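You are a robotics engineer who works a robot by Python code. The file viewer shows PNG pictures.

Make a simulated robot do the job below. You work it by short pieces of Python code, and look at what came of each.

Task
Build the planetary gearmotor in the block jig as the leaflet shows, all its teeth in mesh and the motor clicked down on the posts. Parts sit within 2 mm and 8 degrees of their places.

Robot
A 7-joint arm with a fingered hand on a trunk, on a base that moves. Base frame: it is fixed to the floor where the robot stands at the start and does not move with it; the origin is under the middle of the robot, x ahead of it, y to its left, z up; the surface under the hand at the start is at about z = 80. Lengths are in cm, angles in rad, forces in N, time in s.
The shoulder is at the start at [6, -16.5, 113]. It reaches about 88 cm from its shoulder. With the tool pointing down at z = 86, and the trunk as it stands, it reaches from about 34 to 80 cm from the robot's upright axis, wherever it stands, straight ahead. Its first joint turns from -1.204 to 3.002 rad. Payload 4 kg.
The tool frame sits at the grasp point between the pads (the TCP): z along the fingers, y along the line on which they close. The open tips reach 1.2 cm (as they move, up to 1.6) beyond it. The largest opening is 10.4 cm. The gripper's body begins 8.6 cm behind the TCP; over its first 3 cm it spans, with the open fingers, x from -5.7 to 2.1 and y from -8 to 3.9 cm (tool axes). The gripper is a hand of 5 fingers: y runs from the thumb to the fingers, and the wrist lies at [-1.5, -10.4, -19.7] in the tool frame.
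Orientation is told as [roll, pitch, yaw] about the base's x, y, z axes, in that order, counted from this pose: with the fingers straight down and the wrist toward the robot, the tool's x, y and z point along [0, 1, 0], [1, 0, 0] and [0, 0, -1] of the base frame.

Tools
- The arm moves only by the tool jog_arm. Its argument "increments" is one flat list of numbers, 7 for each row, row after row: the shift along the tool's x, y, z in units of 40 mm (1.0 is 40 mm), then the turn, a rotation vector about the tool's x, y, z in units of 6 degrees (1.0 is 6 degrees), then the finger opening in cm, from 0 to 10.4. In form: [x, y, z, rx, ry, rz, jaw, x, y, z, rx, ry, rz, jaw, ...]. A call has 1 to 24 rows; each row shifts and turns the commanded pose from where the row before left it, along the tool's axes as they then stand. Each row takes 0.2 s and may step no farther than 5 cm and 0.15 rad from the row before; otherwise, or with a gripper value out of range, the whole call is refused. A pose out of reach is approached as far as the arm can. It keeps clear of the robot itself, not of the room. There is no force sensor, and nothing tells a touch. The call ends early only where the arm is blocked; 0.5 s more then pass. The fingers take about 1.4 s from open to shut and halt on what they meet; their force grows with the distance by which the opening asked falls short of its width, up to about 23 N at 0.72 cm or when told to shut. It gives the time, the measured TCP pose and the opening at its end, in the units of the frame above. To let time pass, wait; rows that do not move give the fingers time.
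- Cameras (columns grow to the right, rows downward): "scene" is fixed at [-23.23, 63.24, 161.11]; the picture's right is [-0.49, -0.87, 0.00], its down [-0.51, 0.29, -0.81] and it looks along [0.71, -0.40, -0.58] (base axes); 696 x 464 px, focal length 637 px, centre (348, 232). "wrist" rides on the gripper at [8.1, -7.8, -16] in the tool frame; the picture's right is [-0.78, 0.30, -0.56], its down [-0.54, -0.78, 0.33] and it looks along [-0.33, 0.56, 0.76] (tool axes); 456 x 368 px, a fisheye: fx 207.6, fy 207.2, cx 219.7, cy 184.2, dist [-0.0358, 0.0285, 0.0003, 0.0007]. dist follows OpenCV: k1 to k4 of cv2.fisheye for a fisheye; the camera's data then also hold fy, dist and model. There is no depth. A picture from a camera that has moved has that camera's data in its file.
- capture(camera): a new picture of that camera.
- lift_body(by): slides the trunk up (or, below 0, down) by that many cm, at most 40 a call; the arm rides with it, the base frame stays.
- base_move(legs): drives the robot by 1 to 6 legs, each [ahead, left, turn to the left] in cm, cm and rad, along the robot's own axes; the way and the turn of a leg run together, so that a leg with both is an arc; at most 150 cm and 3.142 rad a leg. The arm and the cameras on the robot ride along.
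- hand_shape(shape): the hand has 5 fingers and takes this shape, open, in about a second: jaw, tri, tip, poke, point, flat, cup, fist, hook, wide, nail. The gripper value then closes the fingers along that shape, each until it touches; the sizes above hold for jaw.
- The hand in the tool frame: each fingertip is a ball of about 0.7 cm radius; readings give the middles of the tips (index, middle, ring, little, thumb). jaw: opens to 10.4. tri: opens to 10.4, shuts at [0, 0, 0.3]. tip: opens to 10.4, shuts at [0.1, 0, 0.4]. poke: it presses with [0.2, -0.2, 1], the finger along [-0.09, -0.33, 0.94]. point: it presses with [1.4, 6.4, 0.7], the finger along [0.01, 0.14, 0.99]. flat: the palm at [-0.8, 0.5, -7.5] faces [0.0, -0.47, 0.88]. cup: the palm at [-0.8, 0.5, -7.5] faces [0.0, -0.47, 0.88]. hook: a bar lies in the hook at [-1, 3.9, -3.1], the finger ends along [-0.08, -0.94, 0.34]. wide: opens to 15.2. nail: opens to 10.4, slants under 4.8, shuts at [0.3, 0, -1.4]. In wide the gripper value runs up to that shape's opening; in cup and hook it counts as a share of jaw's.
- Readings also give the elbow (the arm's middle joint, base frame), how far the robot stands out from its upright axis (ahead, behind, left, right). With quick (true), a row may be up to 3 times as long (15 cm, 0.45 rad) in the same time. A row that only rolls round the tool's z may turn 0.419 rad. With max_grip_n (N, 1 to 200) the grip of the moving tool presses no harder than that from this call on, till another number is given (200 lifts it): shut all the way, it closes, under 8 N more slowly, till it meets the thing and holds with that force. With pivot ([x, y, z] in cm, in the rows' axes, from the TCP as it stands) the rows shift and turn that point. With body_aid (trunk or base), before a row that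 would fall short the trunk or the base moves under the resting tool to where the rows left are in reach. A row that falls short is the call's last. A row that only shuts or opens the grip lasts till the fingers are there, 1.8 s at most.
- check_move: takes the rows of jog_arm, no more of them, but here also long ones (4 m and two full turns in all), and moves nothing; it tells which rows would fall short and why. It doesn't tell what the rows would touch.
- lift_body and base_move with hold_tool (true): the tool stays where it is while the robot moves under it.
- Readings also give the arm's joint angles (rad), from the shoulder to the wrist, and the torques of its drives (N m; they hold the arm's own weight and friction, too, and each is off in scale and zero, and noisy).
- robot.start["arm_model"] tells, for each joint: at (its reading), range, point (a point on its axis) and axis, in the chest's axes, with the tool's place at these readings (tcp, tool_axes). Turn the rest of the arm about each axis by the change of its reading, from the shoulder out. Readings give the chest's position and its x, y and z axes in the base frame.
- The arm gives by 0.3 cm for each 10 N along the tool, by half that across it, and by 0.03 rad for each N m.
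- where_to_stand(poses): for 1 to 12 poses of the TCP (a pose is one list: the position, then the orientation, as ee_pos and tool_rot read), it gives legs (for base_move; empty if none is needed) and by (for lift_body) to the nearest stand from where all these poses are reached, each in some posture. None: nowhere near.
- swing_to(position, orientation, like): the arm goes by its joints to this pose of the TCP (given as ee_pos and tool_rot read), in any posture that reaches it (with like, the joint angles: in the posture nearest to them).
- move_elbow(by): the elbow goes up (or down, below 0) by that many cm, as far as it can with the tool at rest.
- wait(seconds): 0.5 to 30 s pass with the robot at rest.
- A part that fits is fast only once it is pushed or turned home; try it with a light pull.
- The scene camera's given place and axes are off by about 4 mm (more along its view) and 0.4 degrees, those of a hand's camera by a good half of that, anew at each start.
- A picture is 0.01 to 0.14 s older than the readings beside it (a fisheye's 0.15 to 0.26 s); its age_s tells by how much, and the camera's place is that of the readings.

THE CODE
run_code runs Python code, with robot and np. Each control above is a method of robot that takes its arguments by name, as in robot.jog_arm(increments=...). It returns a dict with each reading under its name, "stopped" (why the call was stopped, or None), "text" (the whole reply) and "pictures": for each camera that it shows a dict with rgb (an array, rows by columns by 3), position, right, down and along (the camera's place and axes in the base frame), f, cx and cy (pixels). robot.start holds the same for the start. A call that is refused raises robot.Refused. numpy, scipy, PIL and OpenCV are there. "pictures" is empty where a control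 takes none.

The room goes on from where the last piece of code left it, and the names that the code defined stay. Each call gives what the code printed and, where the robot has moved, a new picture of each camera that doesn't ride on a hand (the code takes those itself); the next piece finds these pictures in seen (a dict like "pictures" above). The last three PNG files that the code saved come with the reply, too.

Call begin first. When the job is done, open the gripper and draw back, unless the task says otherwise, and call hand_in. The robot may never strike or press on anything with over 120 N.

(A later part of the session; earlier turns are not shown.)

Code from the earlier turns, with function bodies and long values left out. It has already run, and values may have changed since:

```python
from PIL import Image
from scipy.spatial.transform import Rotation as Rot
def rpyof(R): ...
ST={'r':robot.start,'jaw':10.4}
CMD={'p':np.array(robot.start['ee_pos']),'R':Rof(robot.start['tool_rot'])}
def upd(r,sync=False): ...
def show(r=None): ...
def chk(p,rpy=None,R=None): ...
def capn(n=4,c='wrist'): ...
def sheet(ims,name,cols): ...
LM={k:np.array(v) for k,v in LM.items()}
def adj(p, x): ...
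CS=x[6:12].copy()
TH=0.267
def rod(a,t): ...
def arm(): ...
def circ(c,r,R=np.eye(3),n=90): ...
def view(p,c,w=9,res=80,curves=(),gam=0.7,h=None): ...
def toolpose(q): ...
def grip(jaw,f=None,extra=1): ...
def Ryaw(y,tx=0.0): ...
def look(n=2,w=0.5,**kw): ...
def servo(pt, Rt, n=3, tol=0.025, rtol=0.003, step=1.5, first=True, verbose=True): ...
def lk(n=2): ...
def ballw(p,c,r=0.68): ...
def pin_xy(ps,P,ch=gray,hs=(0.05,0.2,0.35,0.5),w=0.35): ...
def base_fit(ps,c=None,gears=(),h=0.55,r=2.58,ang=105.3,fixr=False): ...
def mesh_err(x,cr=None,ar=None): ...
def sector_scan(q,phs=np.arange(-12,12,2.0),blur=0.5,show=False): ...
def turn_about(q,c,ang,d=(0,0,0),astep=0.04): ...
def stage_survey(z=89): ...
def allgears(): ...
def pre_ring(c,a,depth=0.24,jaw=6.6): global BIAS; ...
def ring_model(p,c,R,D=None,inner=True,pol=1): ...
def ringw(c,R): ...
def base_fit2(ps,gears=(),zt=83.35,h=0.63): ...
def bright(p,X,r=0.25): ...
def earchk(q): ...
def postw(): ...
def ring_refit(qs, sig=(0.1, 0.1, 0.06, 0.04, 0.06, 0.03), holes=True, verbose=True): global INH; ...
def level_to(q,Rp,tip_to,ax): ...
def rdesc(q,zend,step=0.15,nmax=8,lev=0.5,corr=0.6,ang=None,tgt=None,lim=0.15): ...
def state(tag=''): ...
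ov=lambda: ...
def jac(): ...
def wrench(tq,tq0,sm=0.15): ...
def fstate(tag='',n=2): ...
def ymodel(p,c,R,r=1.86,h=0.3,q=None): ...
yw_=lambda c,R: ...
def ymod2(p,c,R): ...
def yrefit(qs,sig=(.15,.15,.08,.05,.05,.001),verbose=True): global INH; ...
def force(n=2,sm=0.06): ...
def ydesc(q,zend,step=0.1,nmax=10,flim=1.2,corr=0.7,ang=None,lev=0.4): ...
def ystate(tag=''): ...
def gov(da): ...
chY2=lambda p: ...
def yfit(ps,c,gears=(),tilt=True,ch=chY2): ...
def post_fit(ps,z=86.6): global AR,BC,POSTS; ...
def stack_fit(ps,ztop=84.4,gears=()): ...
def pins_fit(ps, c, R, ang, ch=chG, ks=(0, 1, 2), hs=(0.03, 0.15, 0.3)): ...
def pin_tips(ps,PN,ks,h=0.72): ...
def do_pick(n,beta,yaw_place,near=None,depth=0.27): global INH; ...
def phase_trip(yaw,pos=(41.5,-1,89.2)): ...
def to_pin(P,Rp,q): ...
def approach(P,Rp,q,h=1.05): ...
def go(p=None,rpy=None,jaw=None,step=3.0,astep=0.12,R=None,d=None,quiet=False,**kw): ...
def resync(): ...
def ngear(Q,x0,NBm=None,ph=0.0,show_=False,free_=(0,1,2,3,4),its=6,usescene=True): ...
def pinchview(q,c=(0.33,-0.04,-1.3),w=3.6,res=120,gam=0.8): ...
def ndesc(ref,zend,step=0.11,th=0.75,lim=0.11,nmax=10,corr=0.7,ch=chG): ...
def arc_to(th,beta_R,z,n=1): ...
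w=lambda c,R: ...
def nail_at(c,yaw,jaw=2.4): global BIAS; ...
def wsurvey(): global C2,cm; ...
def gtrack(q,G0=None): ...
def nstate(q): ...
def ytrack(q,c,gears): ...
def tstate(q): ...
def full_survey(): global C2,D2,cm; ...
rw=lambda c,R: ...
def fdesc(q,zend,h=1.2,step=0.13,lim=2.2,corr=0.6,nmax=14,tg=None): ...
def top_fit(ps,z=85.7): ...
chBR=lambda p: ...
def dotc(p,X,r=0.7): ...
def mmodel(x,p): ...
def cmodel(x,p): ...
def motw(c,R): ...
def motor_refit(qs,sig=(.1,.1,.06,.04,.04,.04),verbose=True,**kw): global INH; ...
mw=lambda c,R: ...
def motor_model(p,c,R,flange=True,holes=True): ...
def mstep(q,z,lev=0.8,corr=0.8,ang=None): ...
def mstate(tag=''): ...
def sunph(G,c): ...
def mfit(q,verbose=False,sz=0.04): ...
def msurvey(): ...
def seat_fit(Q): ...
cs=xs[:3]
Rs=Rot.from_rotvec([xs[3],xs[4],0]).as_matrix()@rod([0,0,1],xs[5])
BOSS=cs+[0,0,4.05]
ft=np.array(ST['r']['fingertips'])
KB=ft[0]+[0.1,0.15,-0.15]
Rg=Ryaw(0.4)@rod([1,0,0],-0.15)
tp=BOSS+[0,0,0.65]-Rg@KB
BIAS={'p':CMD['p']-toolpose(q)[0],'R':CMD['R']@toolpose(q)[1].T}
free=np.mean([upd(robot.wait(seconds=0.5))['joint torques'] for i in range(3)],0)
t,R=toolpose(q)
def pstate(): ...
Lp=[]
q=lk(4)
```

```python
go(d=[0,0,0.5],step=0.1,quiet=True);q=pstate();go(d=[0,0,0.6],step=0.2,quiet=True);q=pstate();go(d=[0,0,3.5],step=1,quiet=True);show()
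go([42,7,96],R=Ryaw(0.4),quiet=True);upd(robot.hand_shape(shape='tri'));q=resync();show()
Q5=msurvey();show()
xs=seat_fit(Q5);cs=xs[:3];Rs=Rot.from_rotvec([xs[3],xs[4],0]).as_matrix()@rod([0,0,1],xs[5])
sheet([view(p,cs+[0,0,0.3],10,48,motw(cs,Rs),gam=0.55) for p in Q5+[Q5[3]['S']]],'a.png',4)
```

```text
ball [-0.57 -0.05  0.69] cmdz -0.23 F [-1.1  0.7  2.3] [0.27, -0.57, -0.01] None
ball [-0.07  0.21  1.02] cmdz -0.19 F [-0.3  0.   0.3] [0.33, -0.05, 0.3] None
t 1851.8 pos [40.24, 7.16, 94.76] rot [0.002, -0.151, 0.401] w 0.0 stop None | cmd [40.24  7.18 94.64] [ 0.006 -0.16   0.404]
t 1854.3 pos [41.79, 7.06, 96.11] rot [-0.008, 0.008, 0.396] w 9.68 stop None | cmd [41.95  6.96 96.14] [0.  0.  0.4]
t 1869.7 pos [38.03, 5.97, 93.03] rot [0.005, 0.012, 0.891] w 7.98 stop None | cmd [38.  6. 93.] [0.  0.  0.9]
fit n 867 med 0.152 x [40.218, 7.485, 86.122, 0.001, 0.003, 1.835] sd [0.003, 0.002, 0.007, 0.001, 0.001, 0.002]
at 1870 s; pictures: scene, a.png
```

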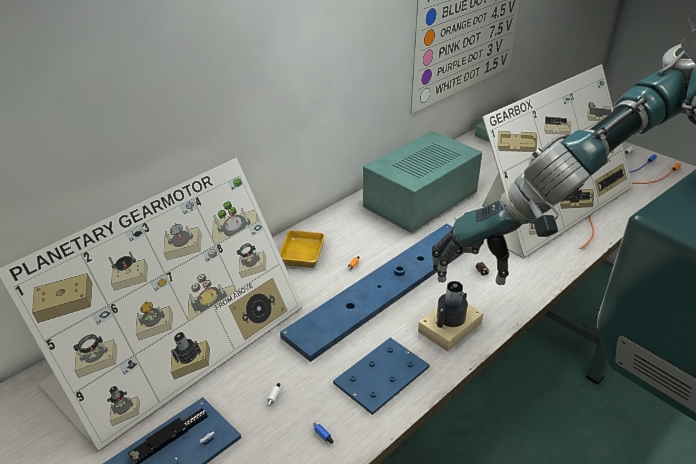

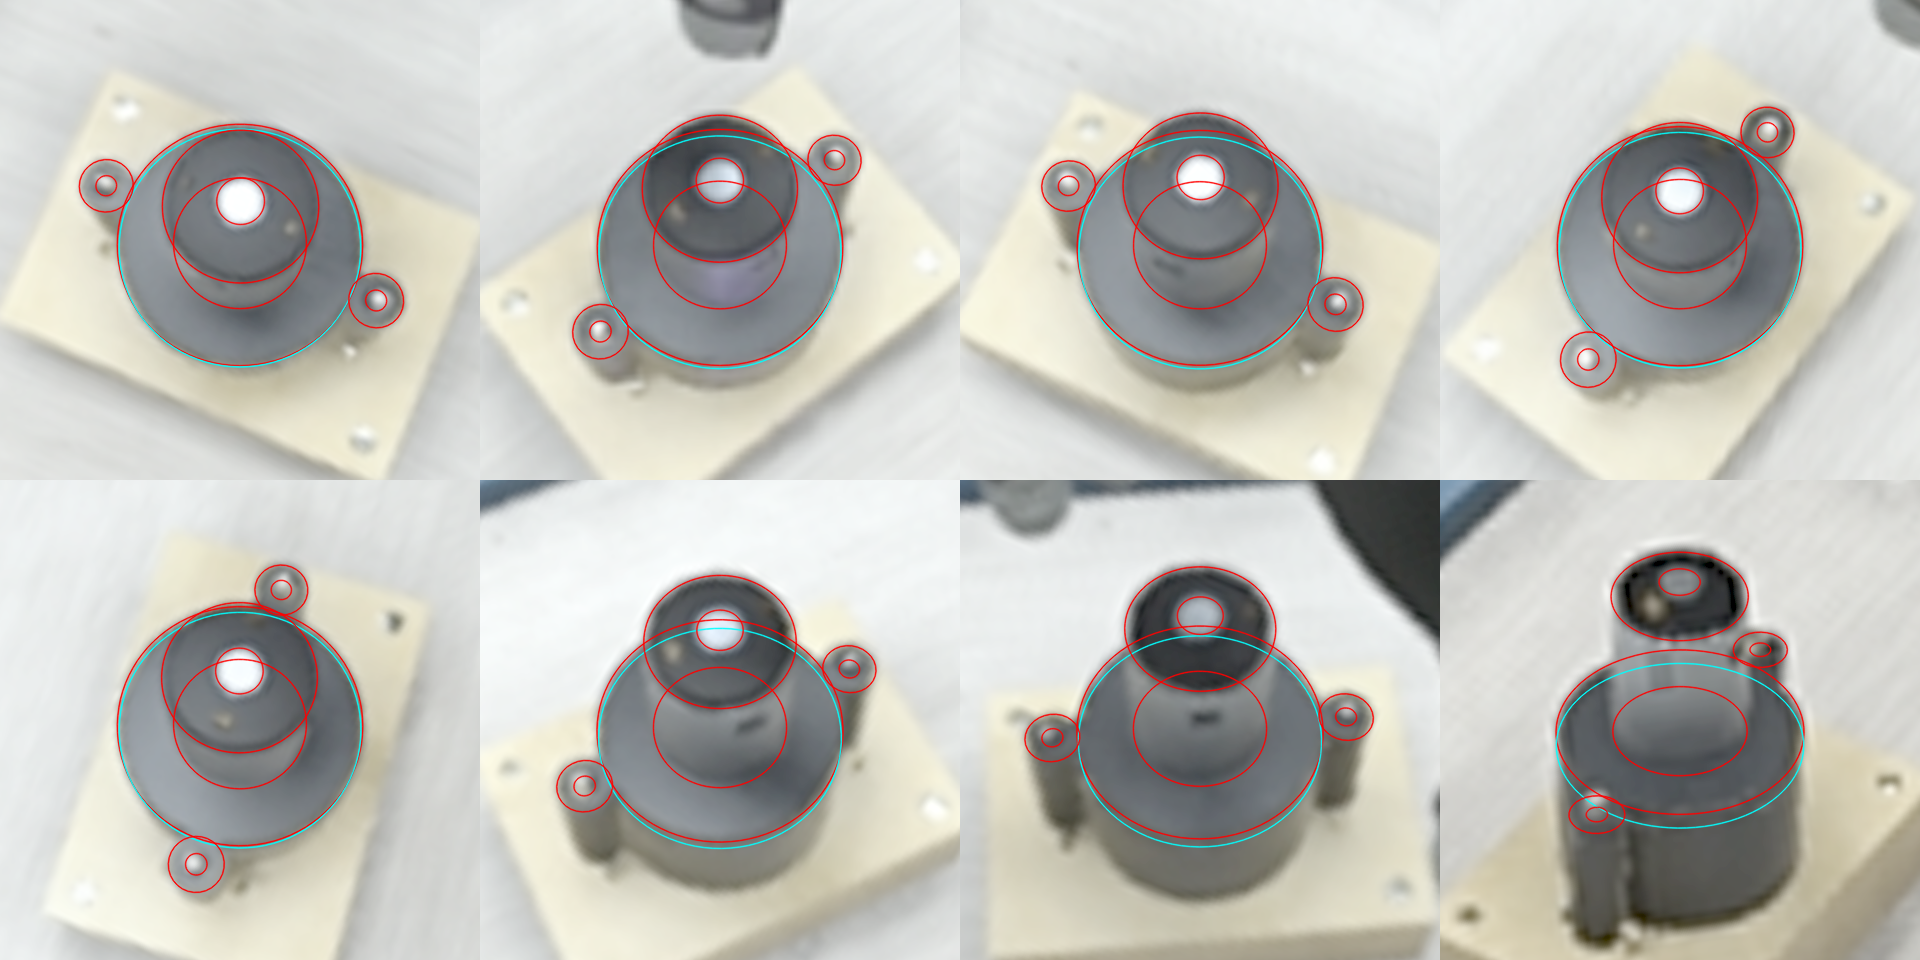

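```python
Rg=Ryaw(xs[5]-np.pi/2);tp=cs+[0,0,2.0]-Rg@np.array([0.2,0.15,0.16])
go([tp[0],tp[1],94],R=Rg,jaw=4.6,quiet=True);grip(4.6,7,2)
go(tp+[0,0,4.2],step=1.2,quiet=True);q=look(2);BIAS={'p':CMD['p']-toolpose(q)[0],'R':CMD['R']@toolpose(q)[1].T};assert np.abs(BIAS['p']).max()<0.8
q=servo(tp+[0,0,3.4],Rg,n=1,tol=0.07,rtol=0.004,verbose=False)
q=servo(tp,Rg,n=4,tol=0.055,rtol=0.01,step=0.6)
free=np.mean([upd(robot.wait(seconds=0.5))['joint torques'] for i in range(3)],0)
qo=lk(6);qo['S']=adj(capn(10,'scene'),CS)
grip(3.4,7,1);grip(0,7,3);q0=lk(6);q0['S']=adj(capn(10,'scene'),CS);print(force(2).round(1),toolpose(q0)[0])
Lq=[qo,q0]
for i in range(3):
    go(d=[0,0,0.12],step=0.06,quiet=True);q1=lk(6);q1['S']=adj(capn(10,'scene'),CS);w_=force(2);print(w_.round(1),toolpose(q1)[0].round(2),ST['r']['width']);Lq.append(q1)
    if w_[2]<-5: break
cw=[circ(np.r_[cs[:2],82.72],2.59),circ(cs,2.59),circ(cs+[0,0,3.68],1.4)]
Lq=[Lq[0],Lq[1],Lq[-2],Lq[-1]]
sheet([view(p['S'],np.r_[cs[:2],85.6],8,60,cw,gam=0.5,h=11) for p in Lq]+[view(p,np.r_[cs[:2],85.6],8,60,cw,gam=0.5,h=11) for p in Lq],'a.png',4)
```

```text
w 4.62 [[0.84, 2.97, 0.36], [-0.9, 2.96, 0.35], [-2.51, -0.71, -5.55], [-3.76, -0.8, -6.24], [0.03, -3.14, 0.36]] None
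  err [0.022 0.12  0.091] [ 0.0048 -0.0028 -0.0016]
  err [ 0.018 -0.01  -0.089] [-0.0033  0.     -0.0012]
  err [-0.002  0.024 -0.049] [-0.003  -0.0004 -0.0016]
w 3.47 [[0.93, 2.4, 0.46], [-0.83, 2.39, 0.38], [-2.51, -0.71, -5.55], [-3.6, -0.79, -6.13], [0.0, -2.47, 0.35]] None
w 2.1 [[0.91, 1.54, 0.4], [-0.83, 1.7, 0.3], [-2.39, -0.69, -6.31], [-3.58, -0.72, -6.95], [-0.06, -2.02, 0.34]] None
[-0.   0.3  0.7 -0.3 -0.3  0.1] [40.20593788  7.29728126 88.28094462]
[ 0.6  0.3 -2.8 -2.1  0.   2.5] [40.23  7.24 88.4 ] 2.0
[ 0.2 -0.1 -1.6 -1.7  1.   0.7] [40.18  7.28 88.52] 2.05
[ 0.1 -0.1 -2.3 -1.1 -2.3  3. ] [40.25  7.34 88.61] 1.97
at 1893 s; pictures: scene, a.png
```

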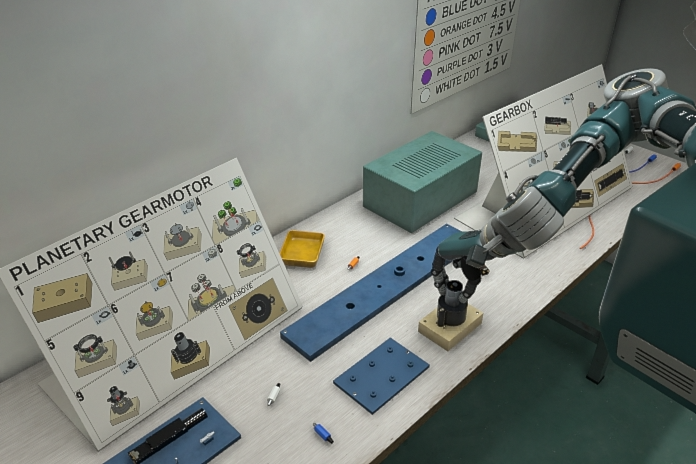

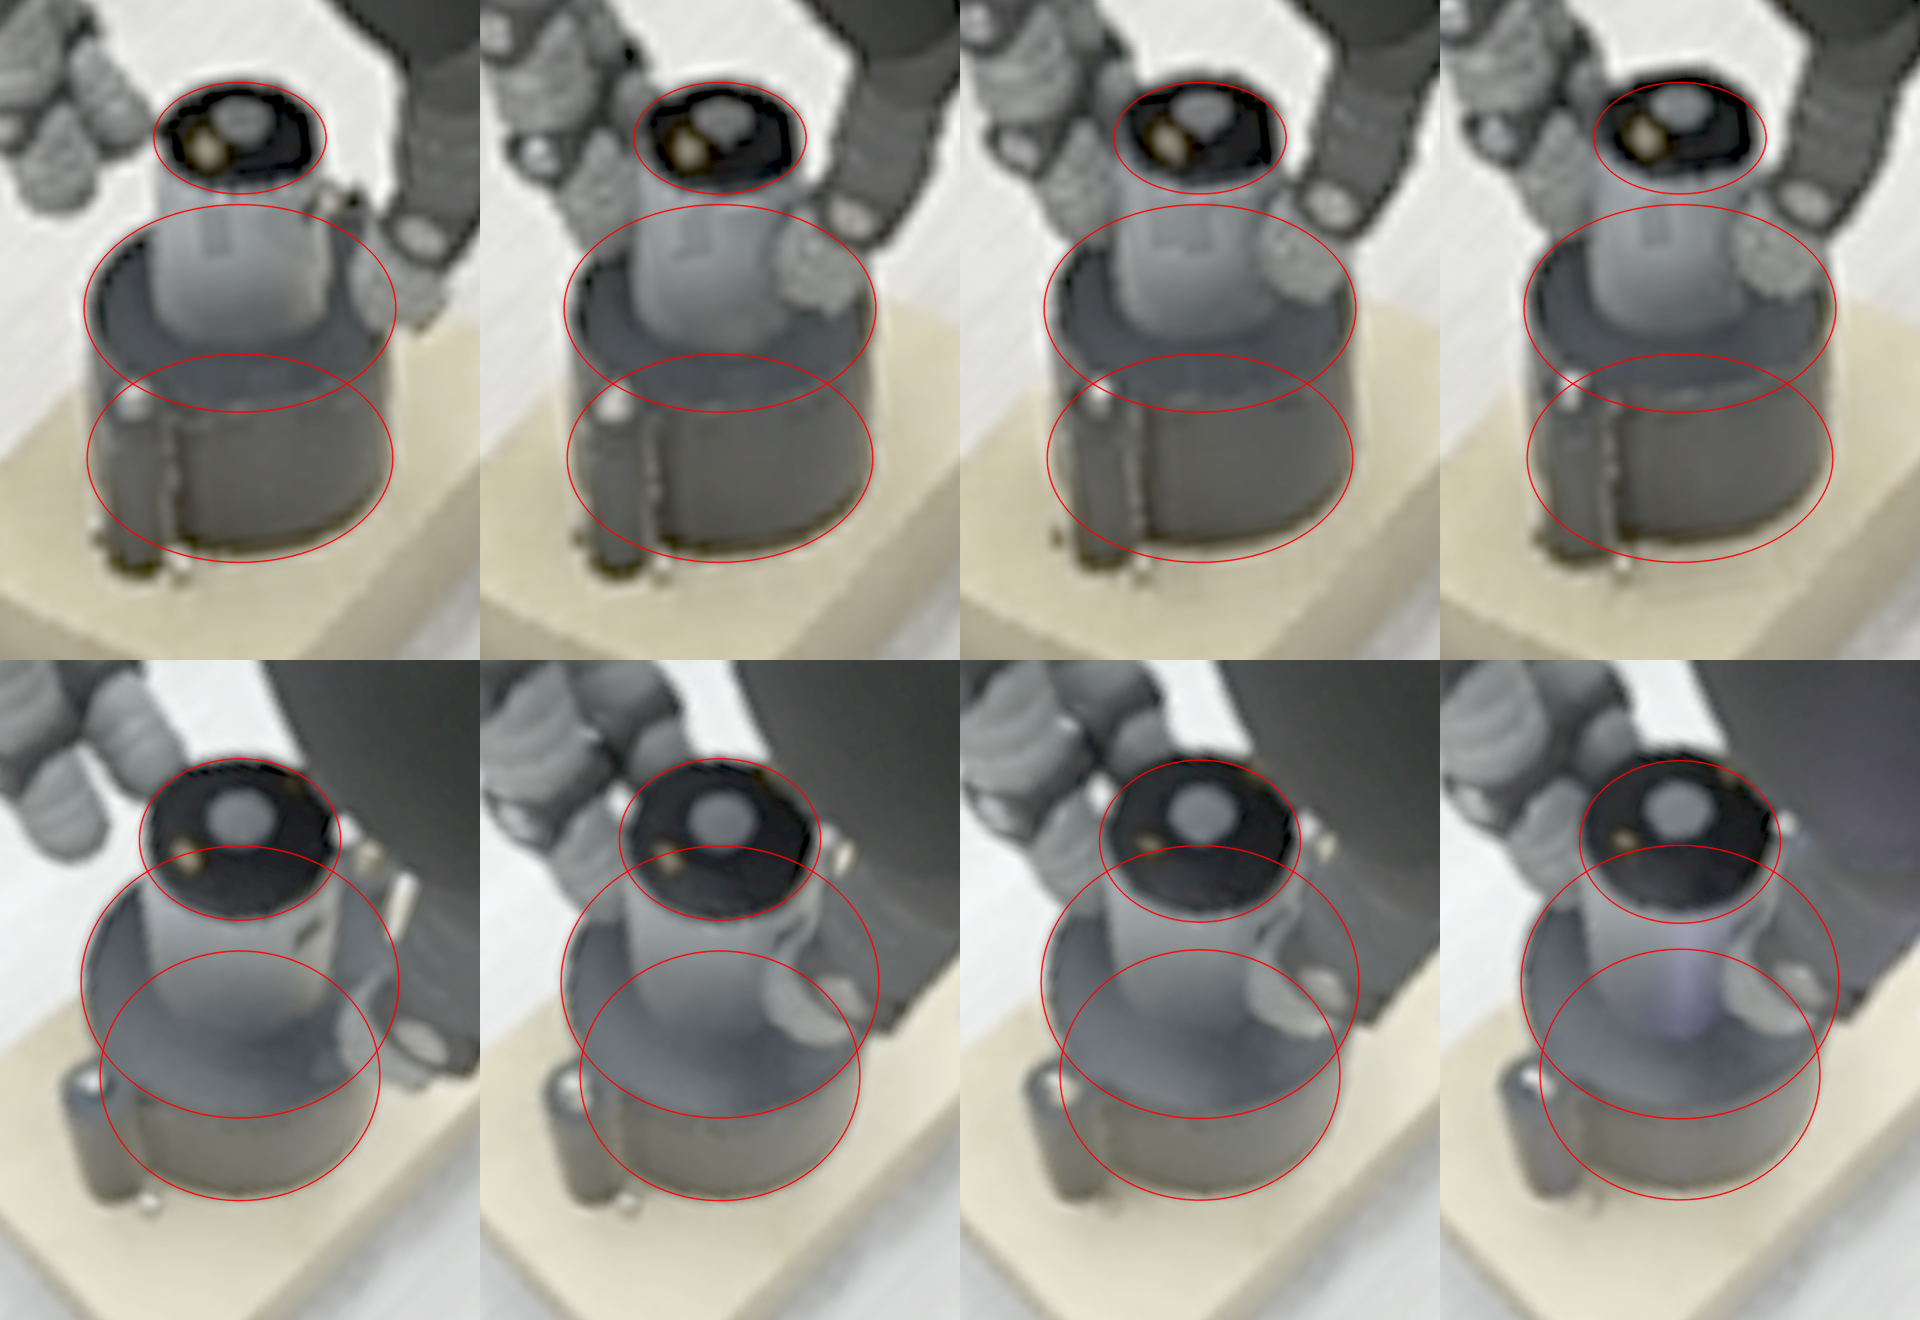

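```python
for i in range(6):
    go(d=[-0.01,-0.01,-0.1],step=0.05,quiet=True);w_=force(2);q=look(2,0);print(w_[:3].round(1),toolpose(q)[0].round(2))
    if w_[2]>2: break
grip(4.8,7,2);go(d=[0,0,1.5],step=0.4,quiet=True);go(d=[0,0,3.8],step=1,quiet=True);show()
Q5=msurvey();show()
xs=seat_fit(Q5);cs=xs[:3];Rs=Rot.from_rotvec([xs[3],xs[4],0]).as_matrix()@rod([0,0,1],xs[5]);print(np.degrees(xs[5]),np.degrees(TH)+90,LM['jig'])
sheet([view(p,cs+[0,0,0.3],10,48,motw(cs,Rs)+[circ(np.r_[cs[:2],82.72],2.59)],gam=0.55) for p in Q5+[Q5[3]['S']]],'a.png',4)
```

```text
[ 0.  -0.1 -2.6] [40.26  7.32 88.51]
[-0.1 -0.  -2.4] [40.24  7.32 88.42]
[ 0.5  0.7 -0.4] [40.19  7.23 88.3 ]
[ 1.2 -0.3  0.9] [40.17  7.24 88.29]
[ 1.1 -1.9  2.6] [40.17  7.31 88.27]
w 4.75 [[0.92, 3.11, 0.41], [-0.74, 3.19, 0.42], [-2.41, -0.71, -5.64], [-3.62, -0.74, -6.28], [0.02, -3.23, 0.31]] None
t 1906.2 pos [40.18, 7.36, 93.52] rot [0.005, -0.003, 0.268] w 4.75 stop None | cmd [40.2   7.21 93.4 ] [ 0.004 -0.008  0.265]
t 1921.1 pos [38.11, 6.05, 93.09] rot [0.006, 0.009, 0.899] w 8.01 stop None | cmd [38.  6. 93.] [0.  0.  0.9]
fit n 887 med 0.168 x [40.128, 7.467, 86.124, 0.002, 0.001, 1.84] sd [0.003, 0.002, 0.007, 0.001, 0.001, 0.002]
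105.423678012435 105.29797312999298 [40.1762327   7.43993688 82.73593524]
at 1921 s; pictures: scene, a.png
```

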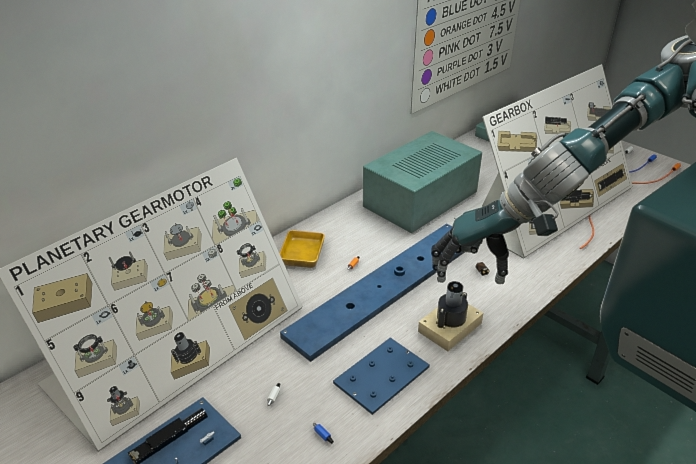

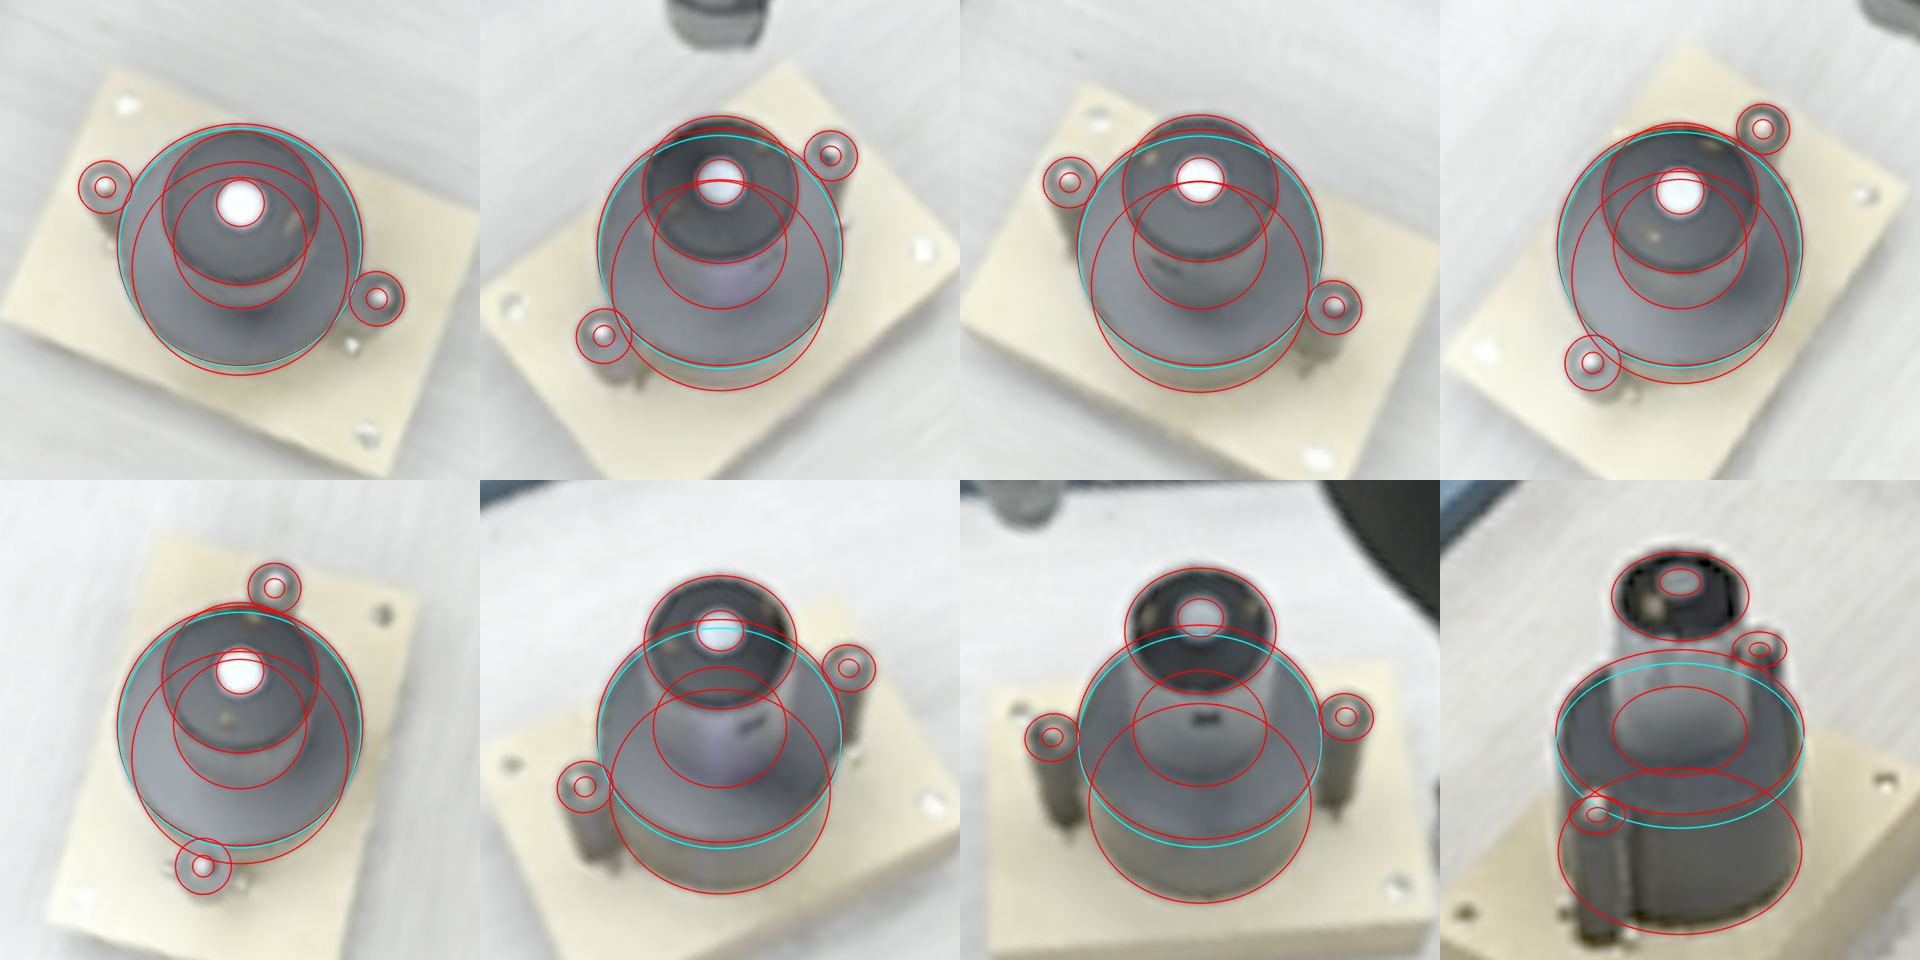

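```python
go(d=[2,0,6],step=1.5,jaw=10.4,quiet=True);show()
go([42,-6,102],R=Ryaw(0.7),step=2,quiet=True);upd(robot.wait(seconds=2));show();arm()
S=capn(6,'scene');S0=robot.start['pictures']['scene']
Image.fromarray(np.vstack([S0['rgb'],S['rgb']])).resize((1218,1624),Image.LANCZOS).save('a.png')
a=Image.fromarray(S['rgb']).crop((150,270,300,400)).resize((900,780),Image.LANCZOS);b=Image.fromarray(S['rgb']).crop((400,260,505,351)).resize((900,780),Image.LANCZOS)
Image.fromarray(np.hstack([np.array(a),np.array(b)])).save('b.png')
```

```text
t 1922.5 pos [40.0, 6.13, 99.15] rot [0.006, 0.008, 0.897] w 9.73 stop None | cmd [40.  6. 99.] [0.  0.  0.9]
t 1926.6 pos [41.85, -5.74, 102.2] rot [0.001, 0.006, 0.701] w 9.73 stop None | cmd [ 42.  -6. 102.] [0.  0.  0.7]
q [1.916, 1.375, -1.913, 2.435, 1.225, -0.99, 0.675] elbow [22.78, -42.97, 124.07] wrist [ 34.6 -13.6 122. ] clear leaflet/wall [28.6 51.7]
at 1928 s; pictures: scene, a.png, b.png
```

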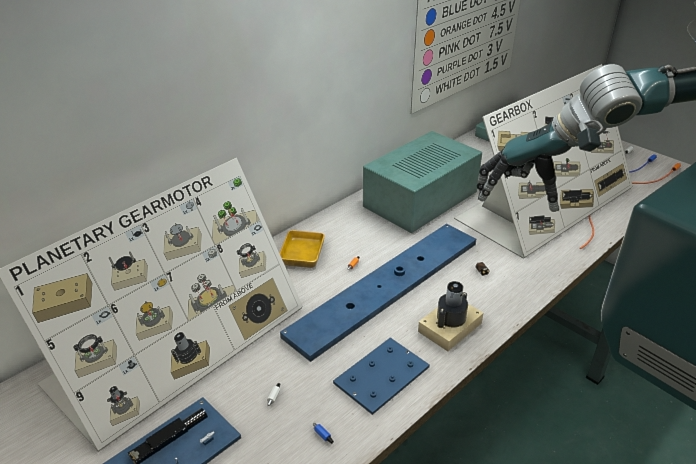

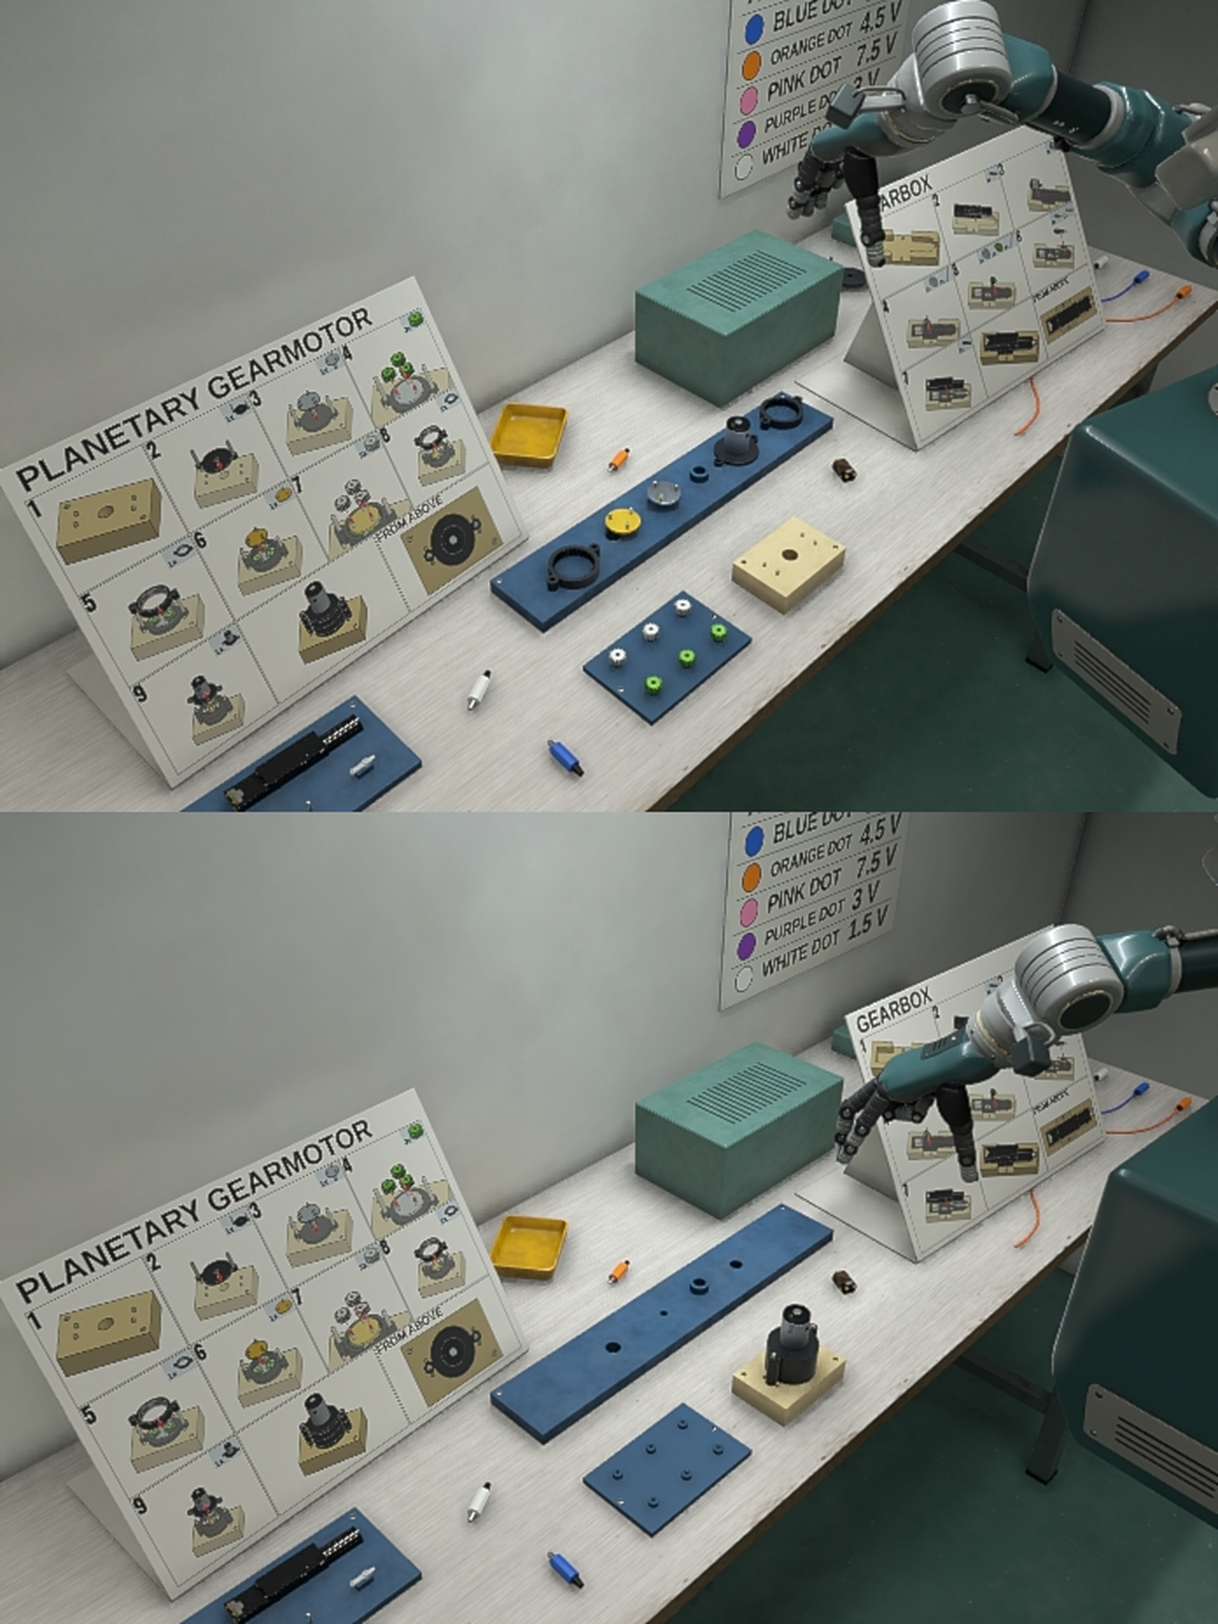

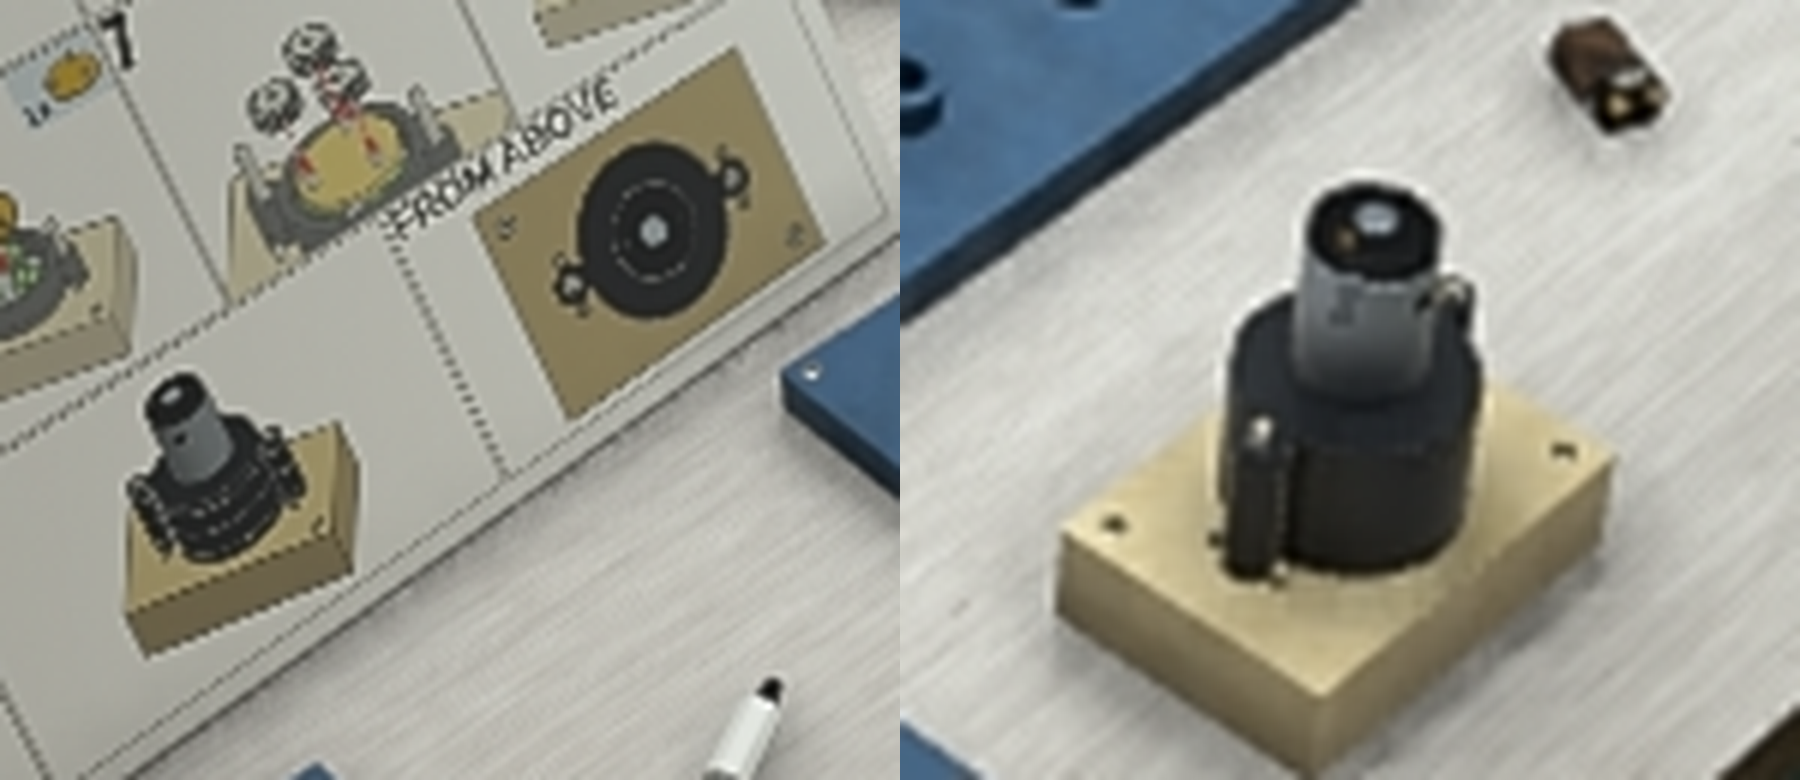

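Request:
hand_in()

```text
Handed in.
```

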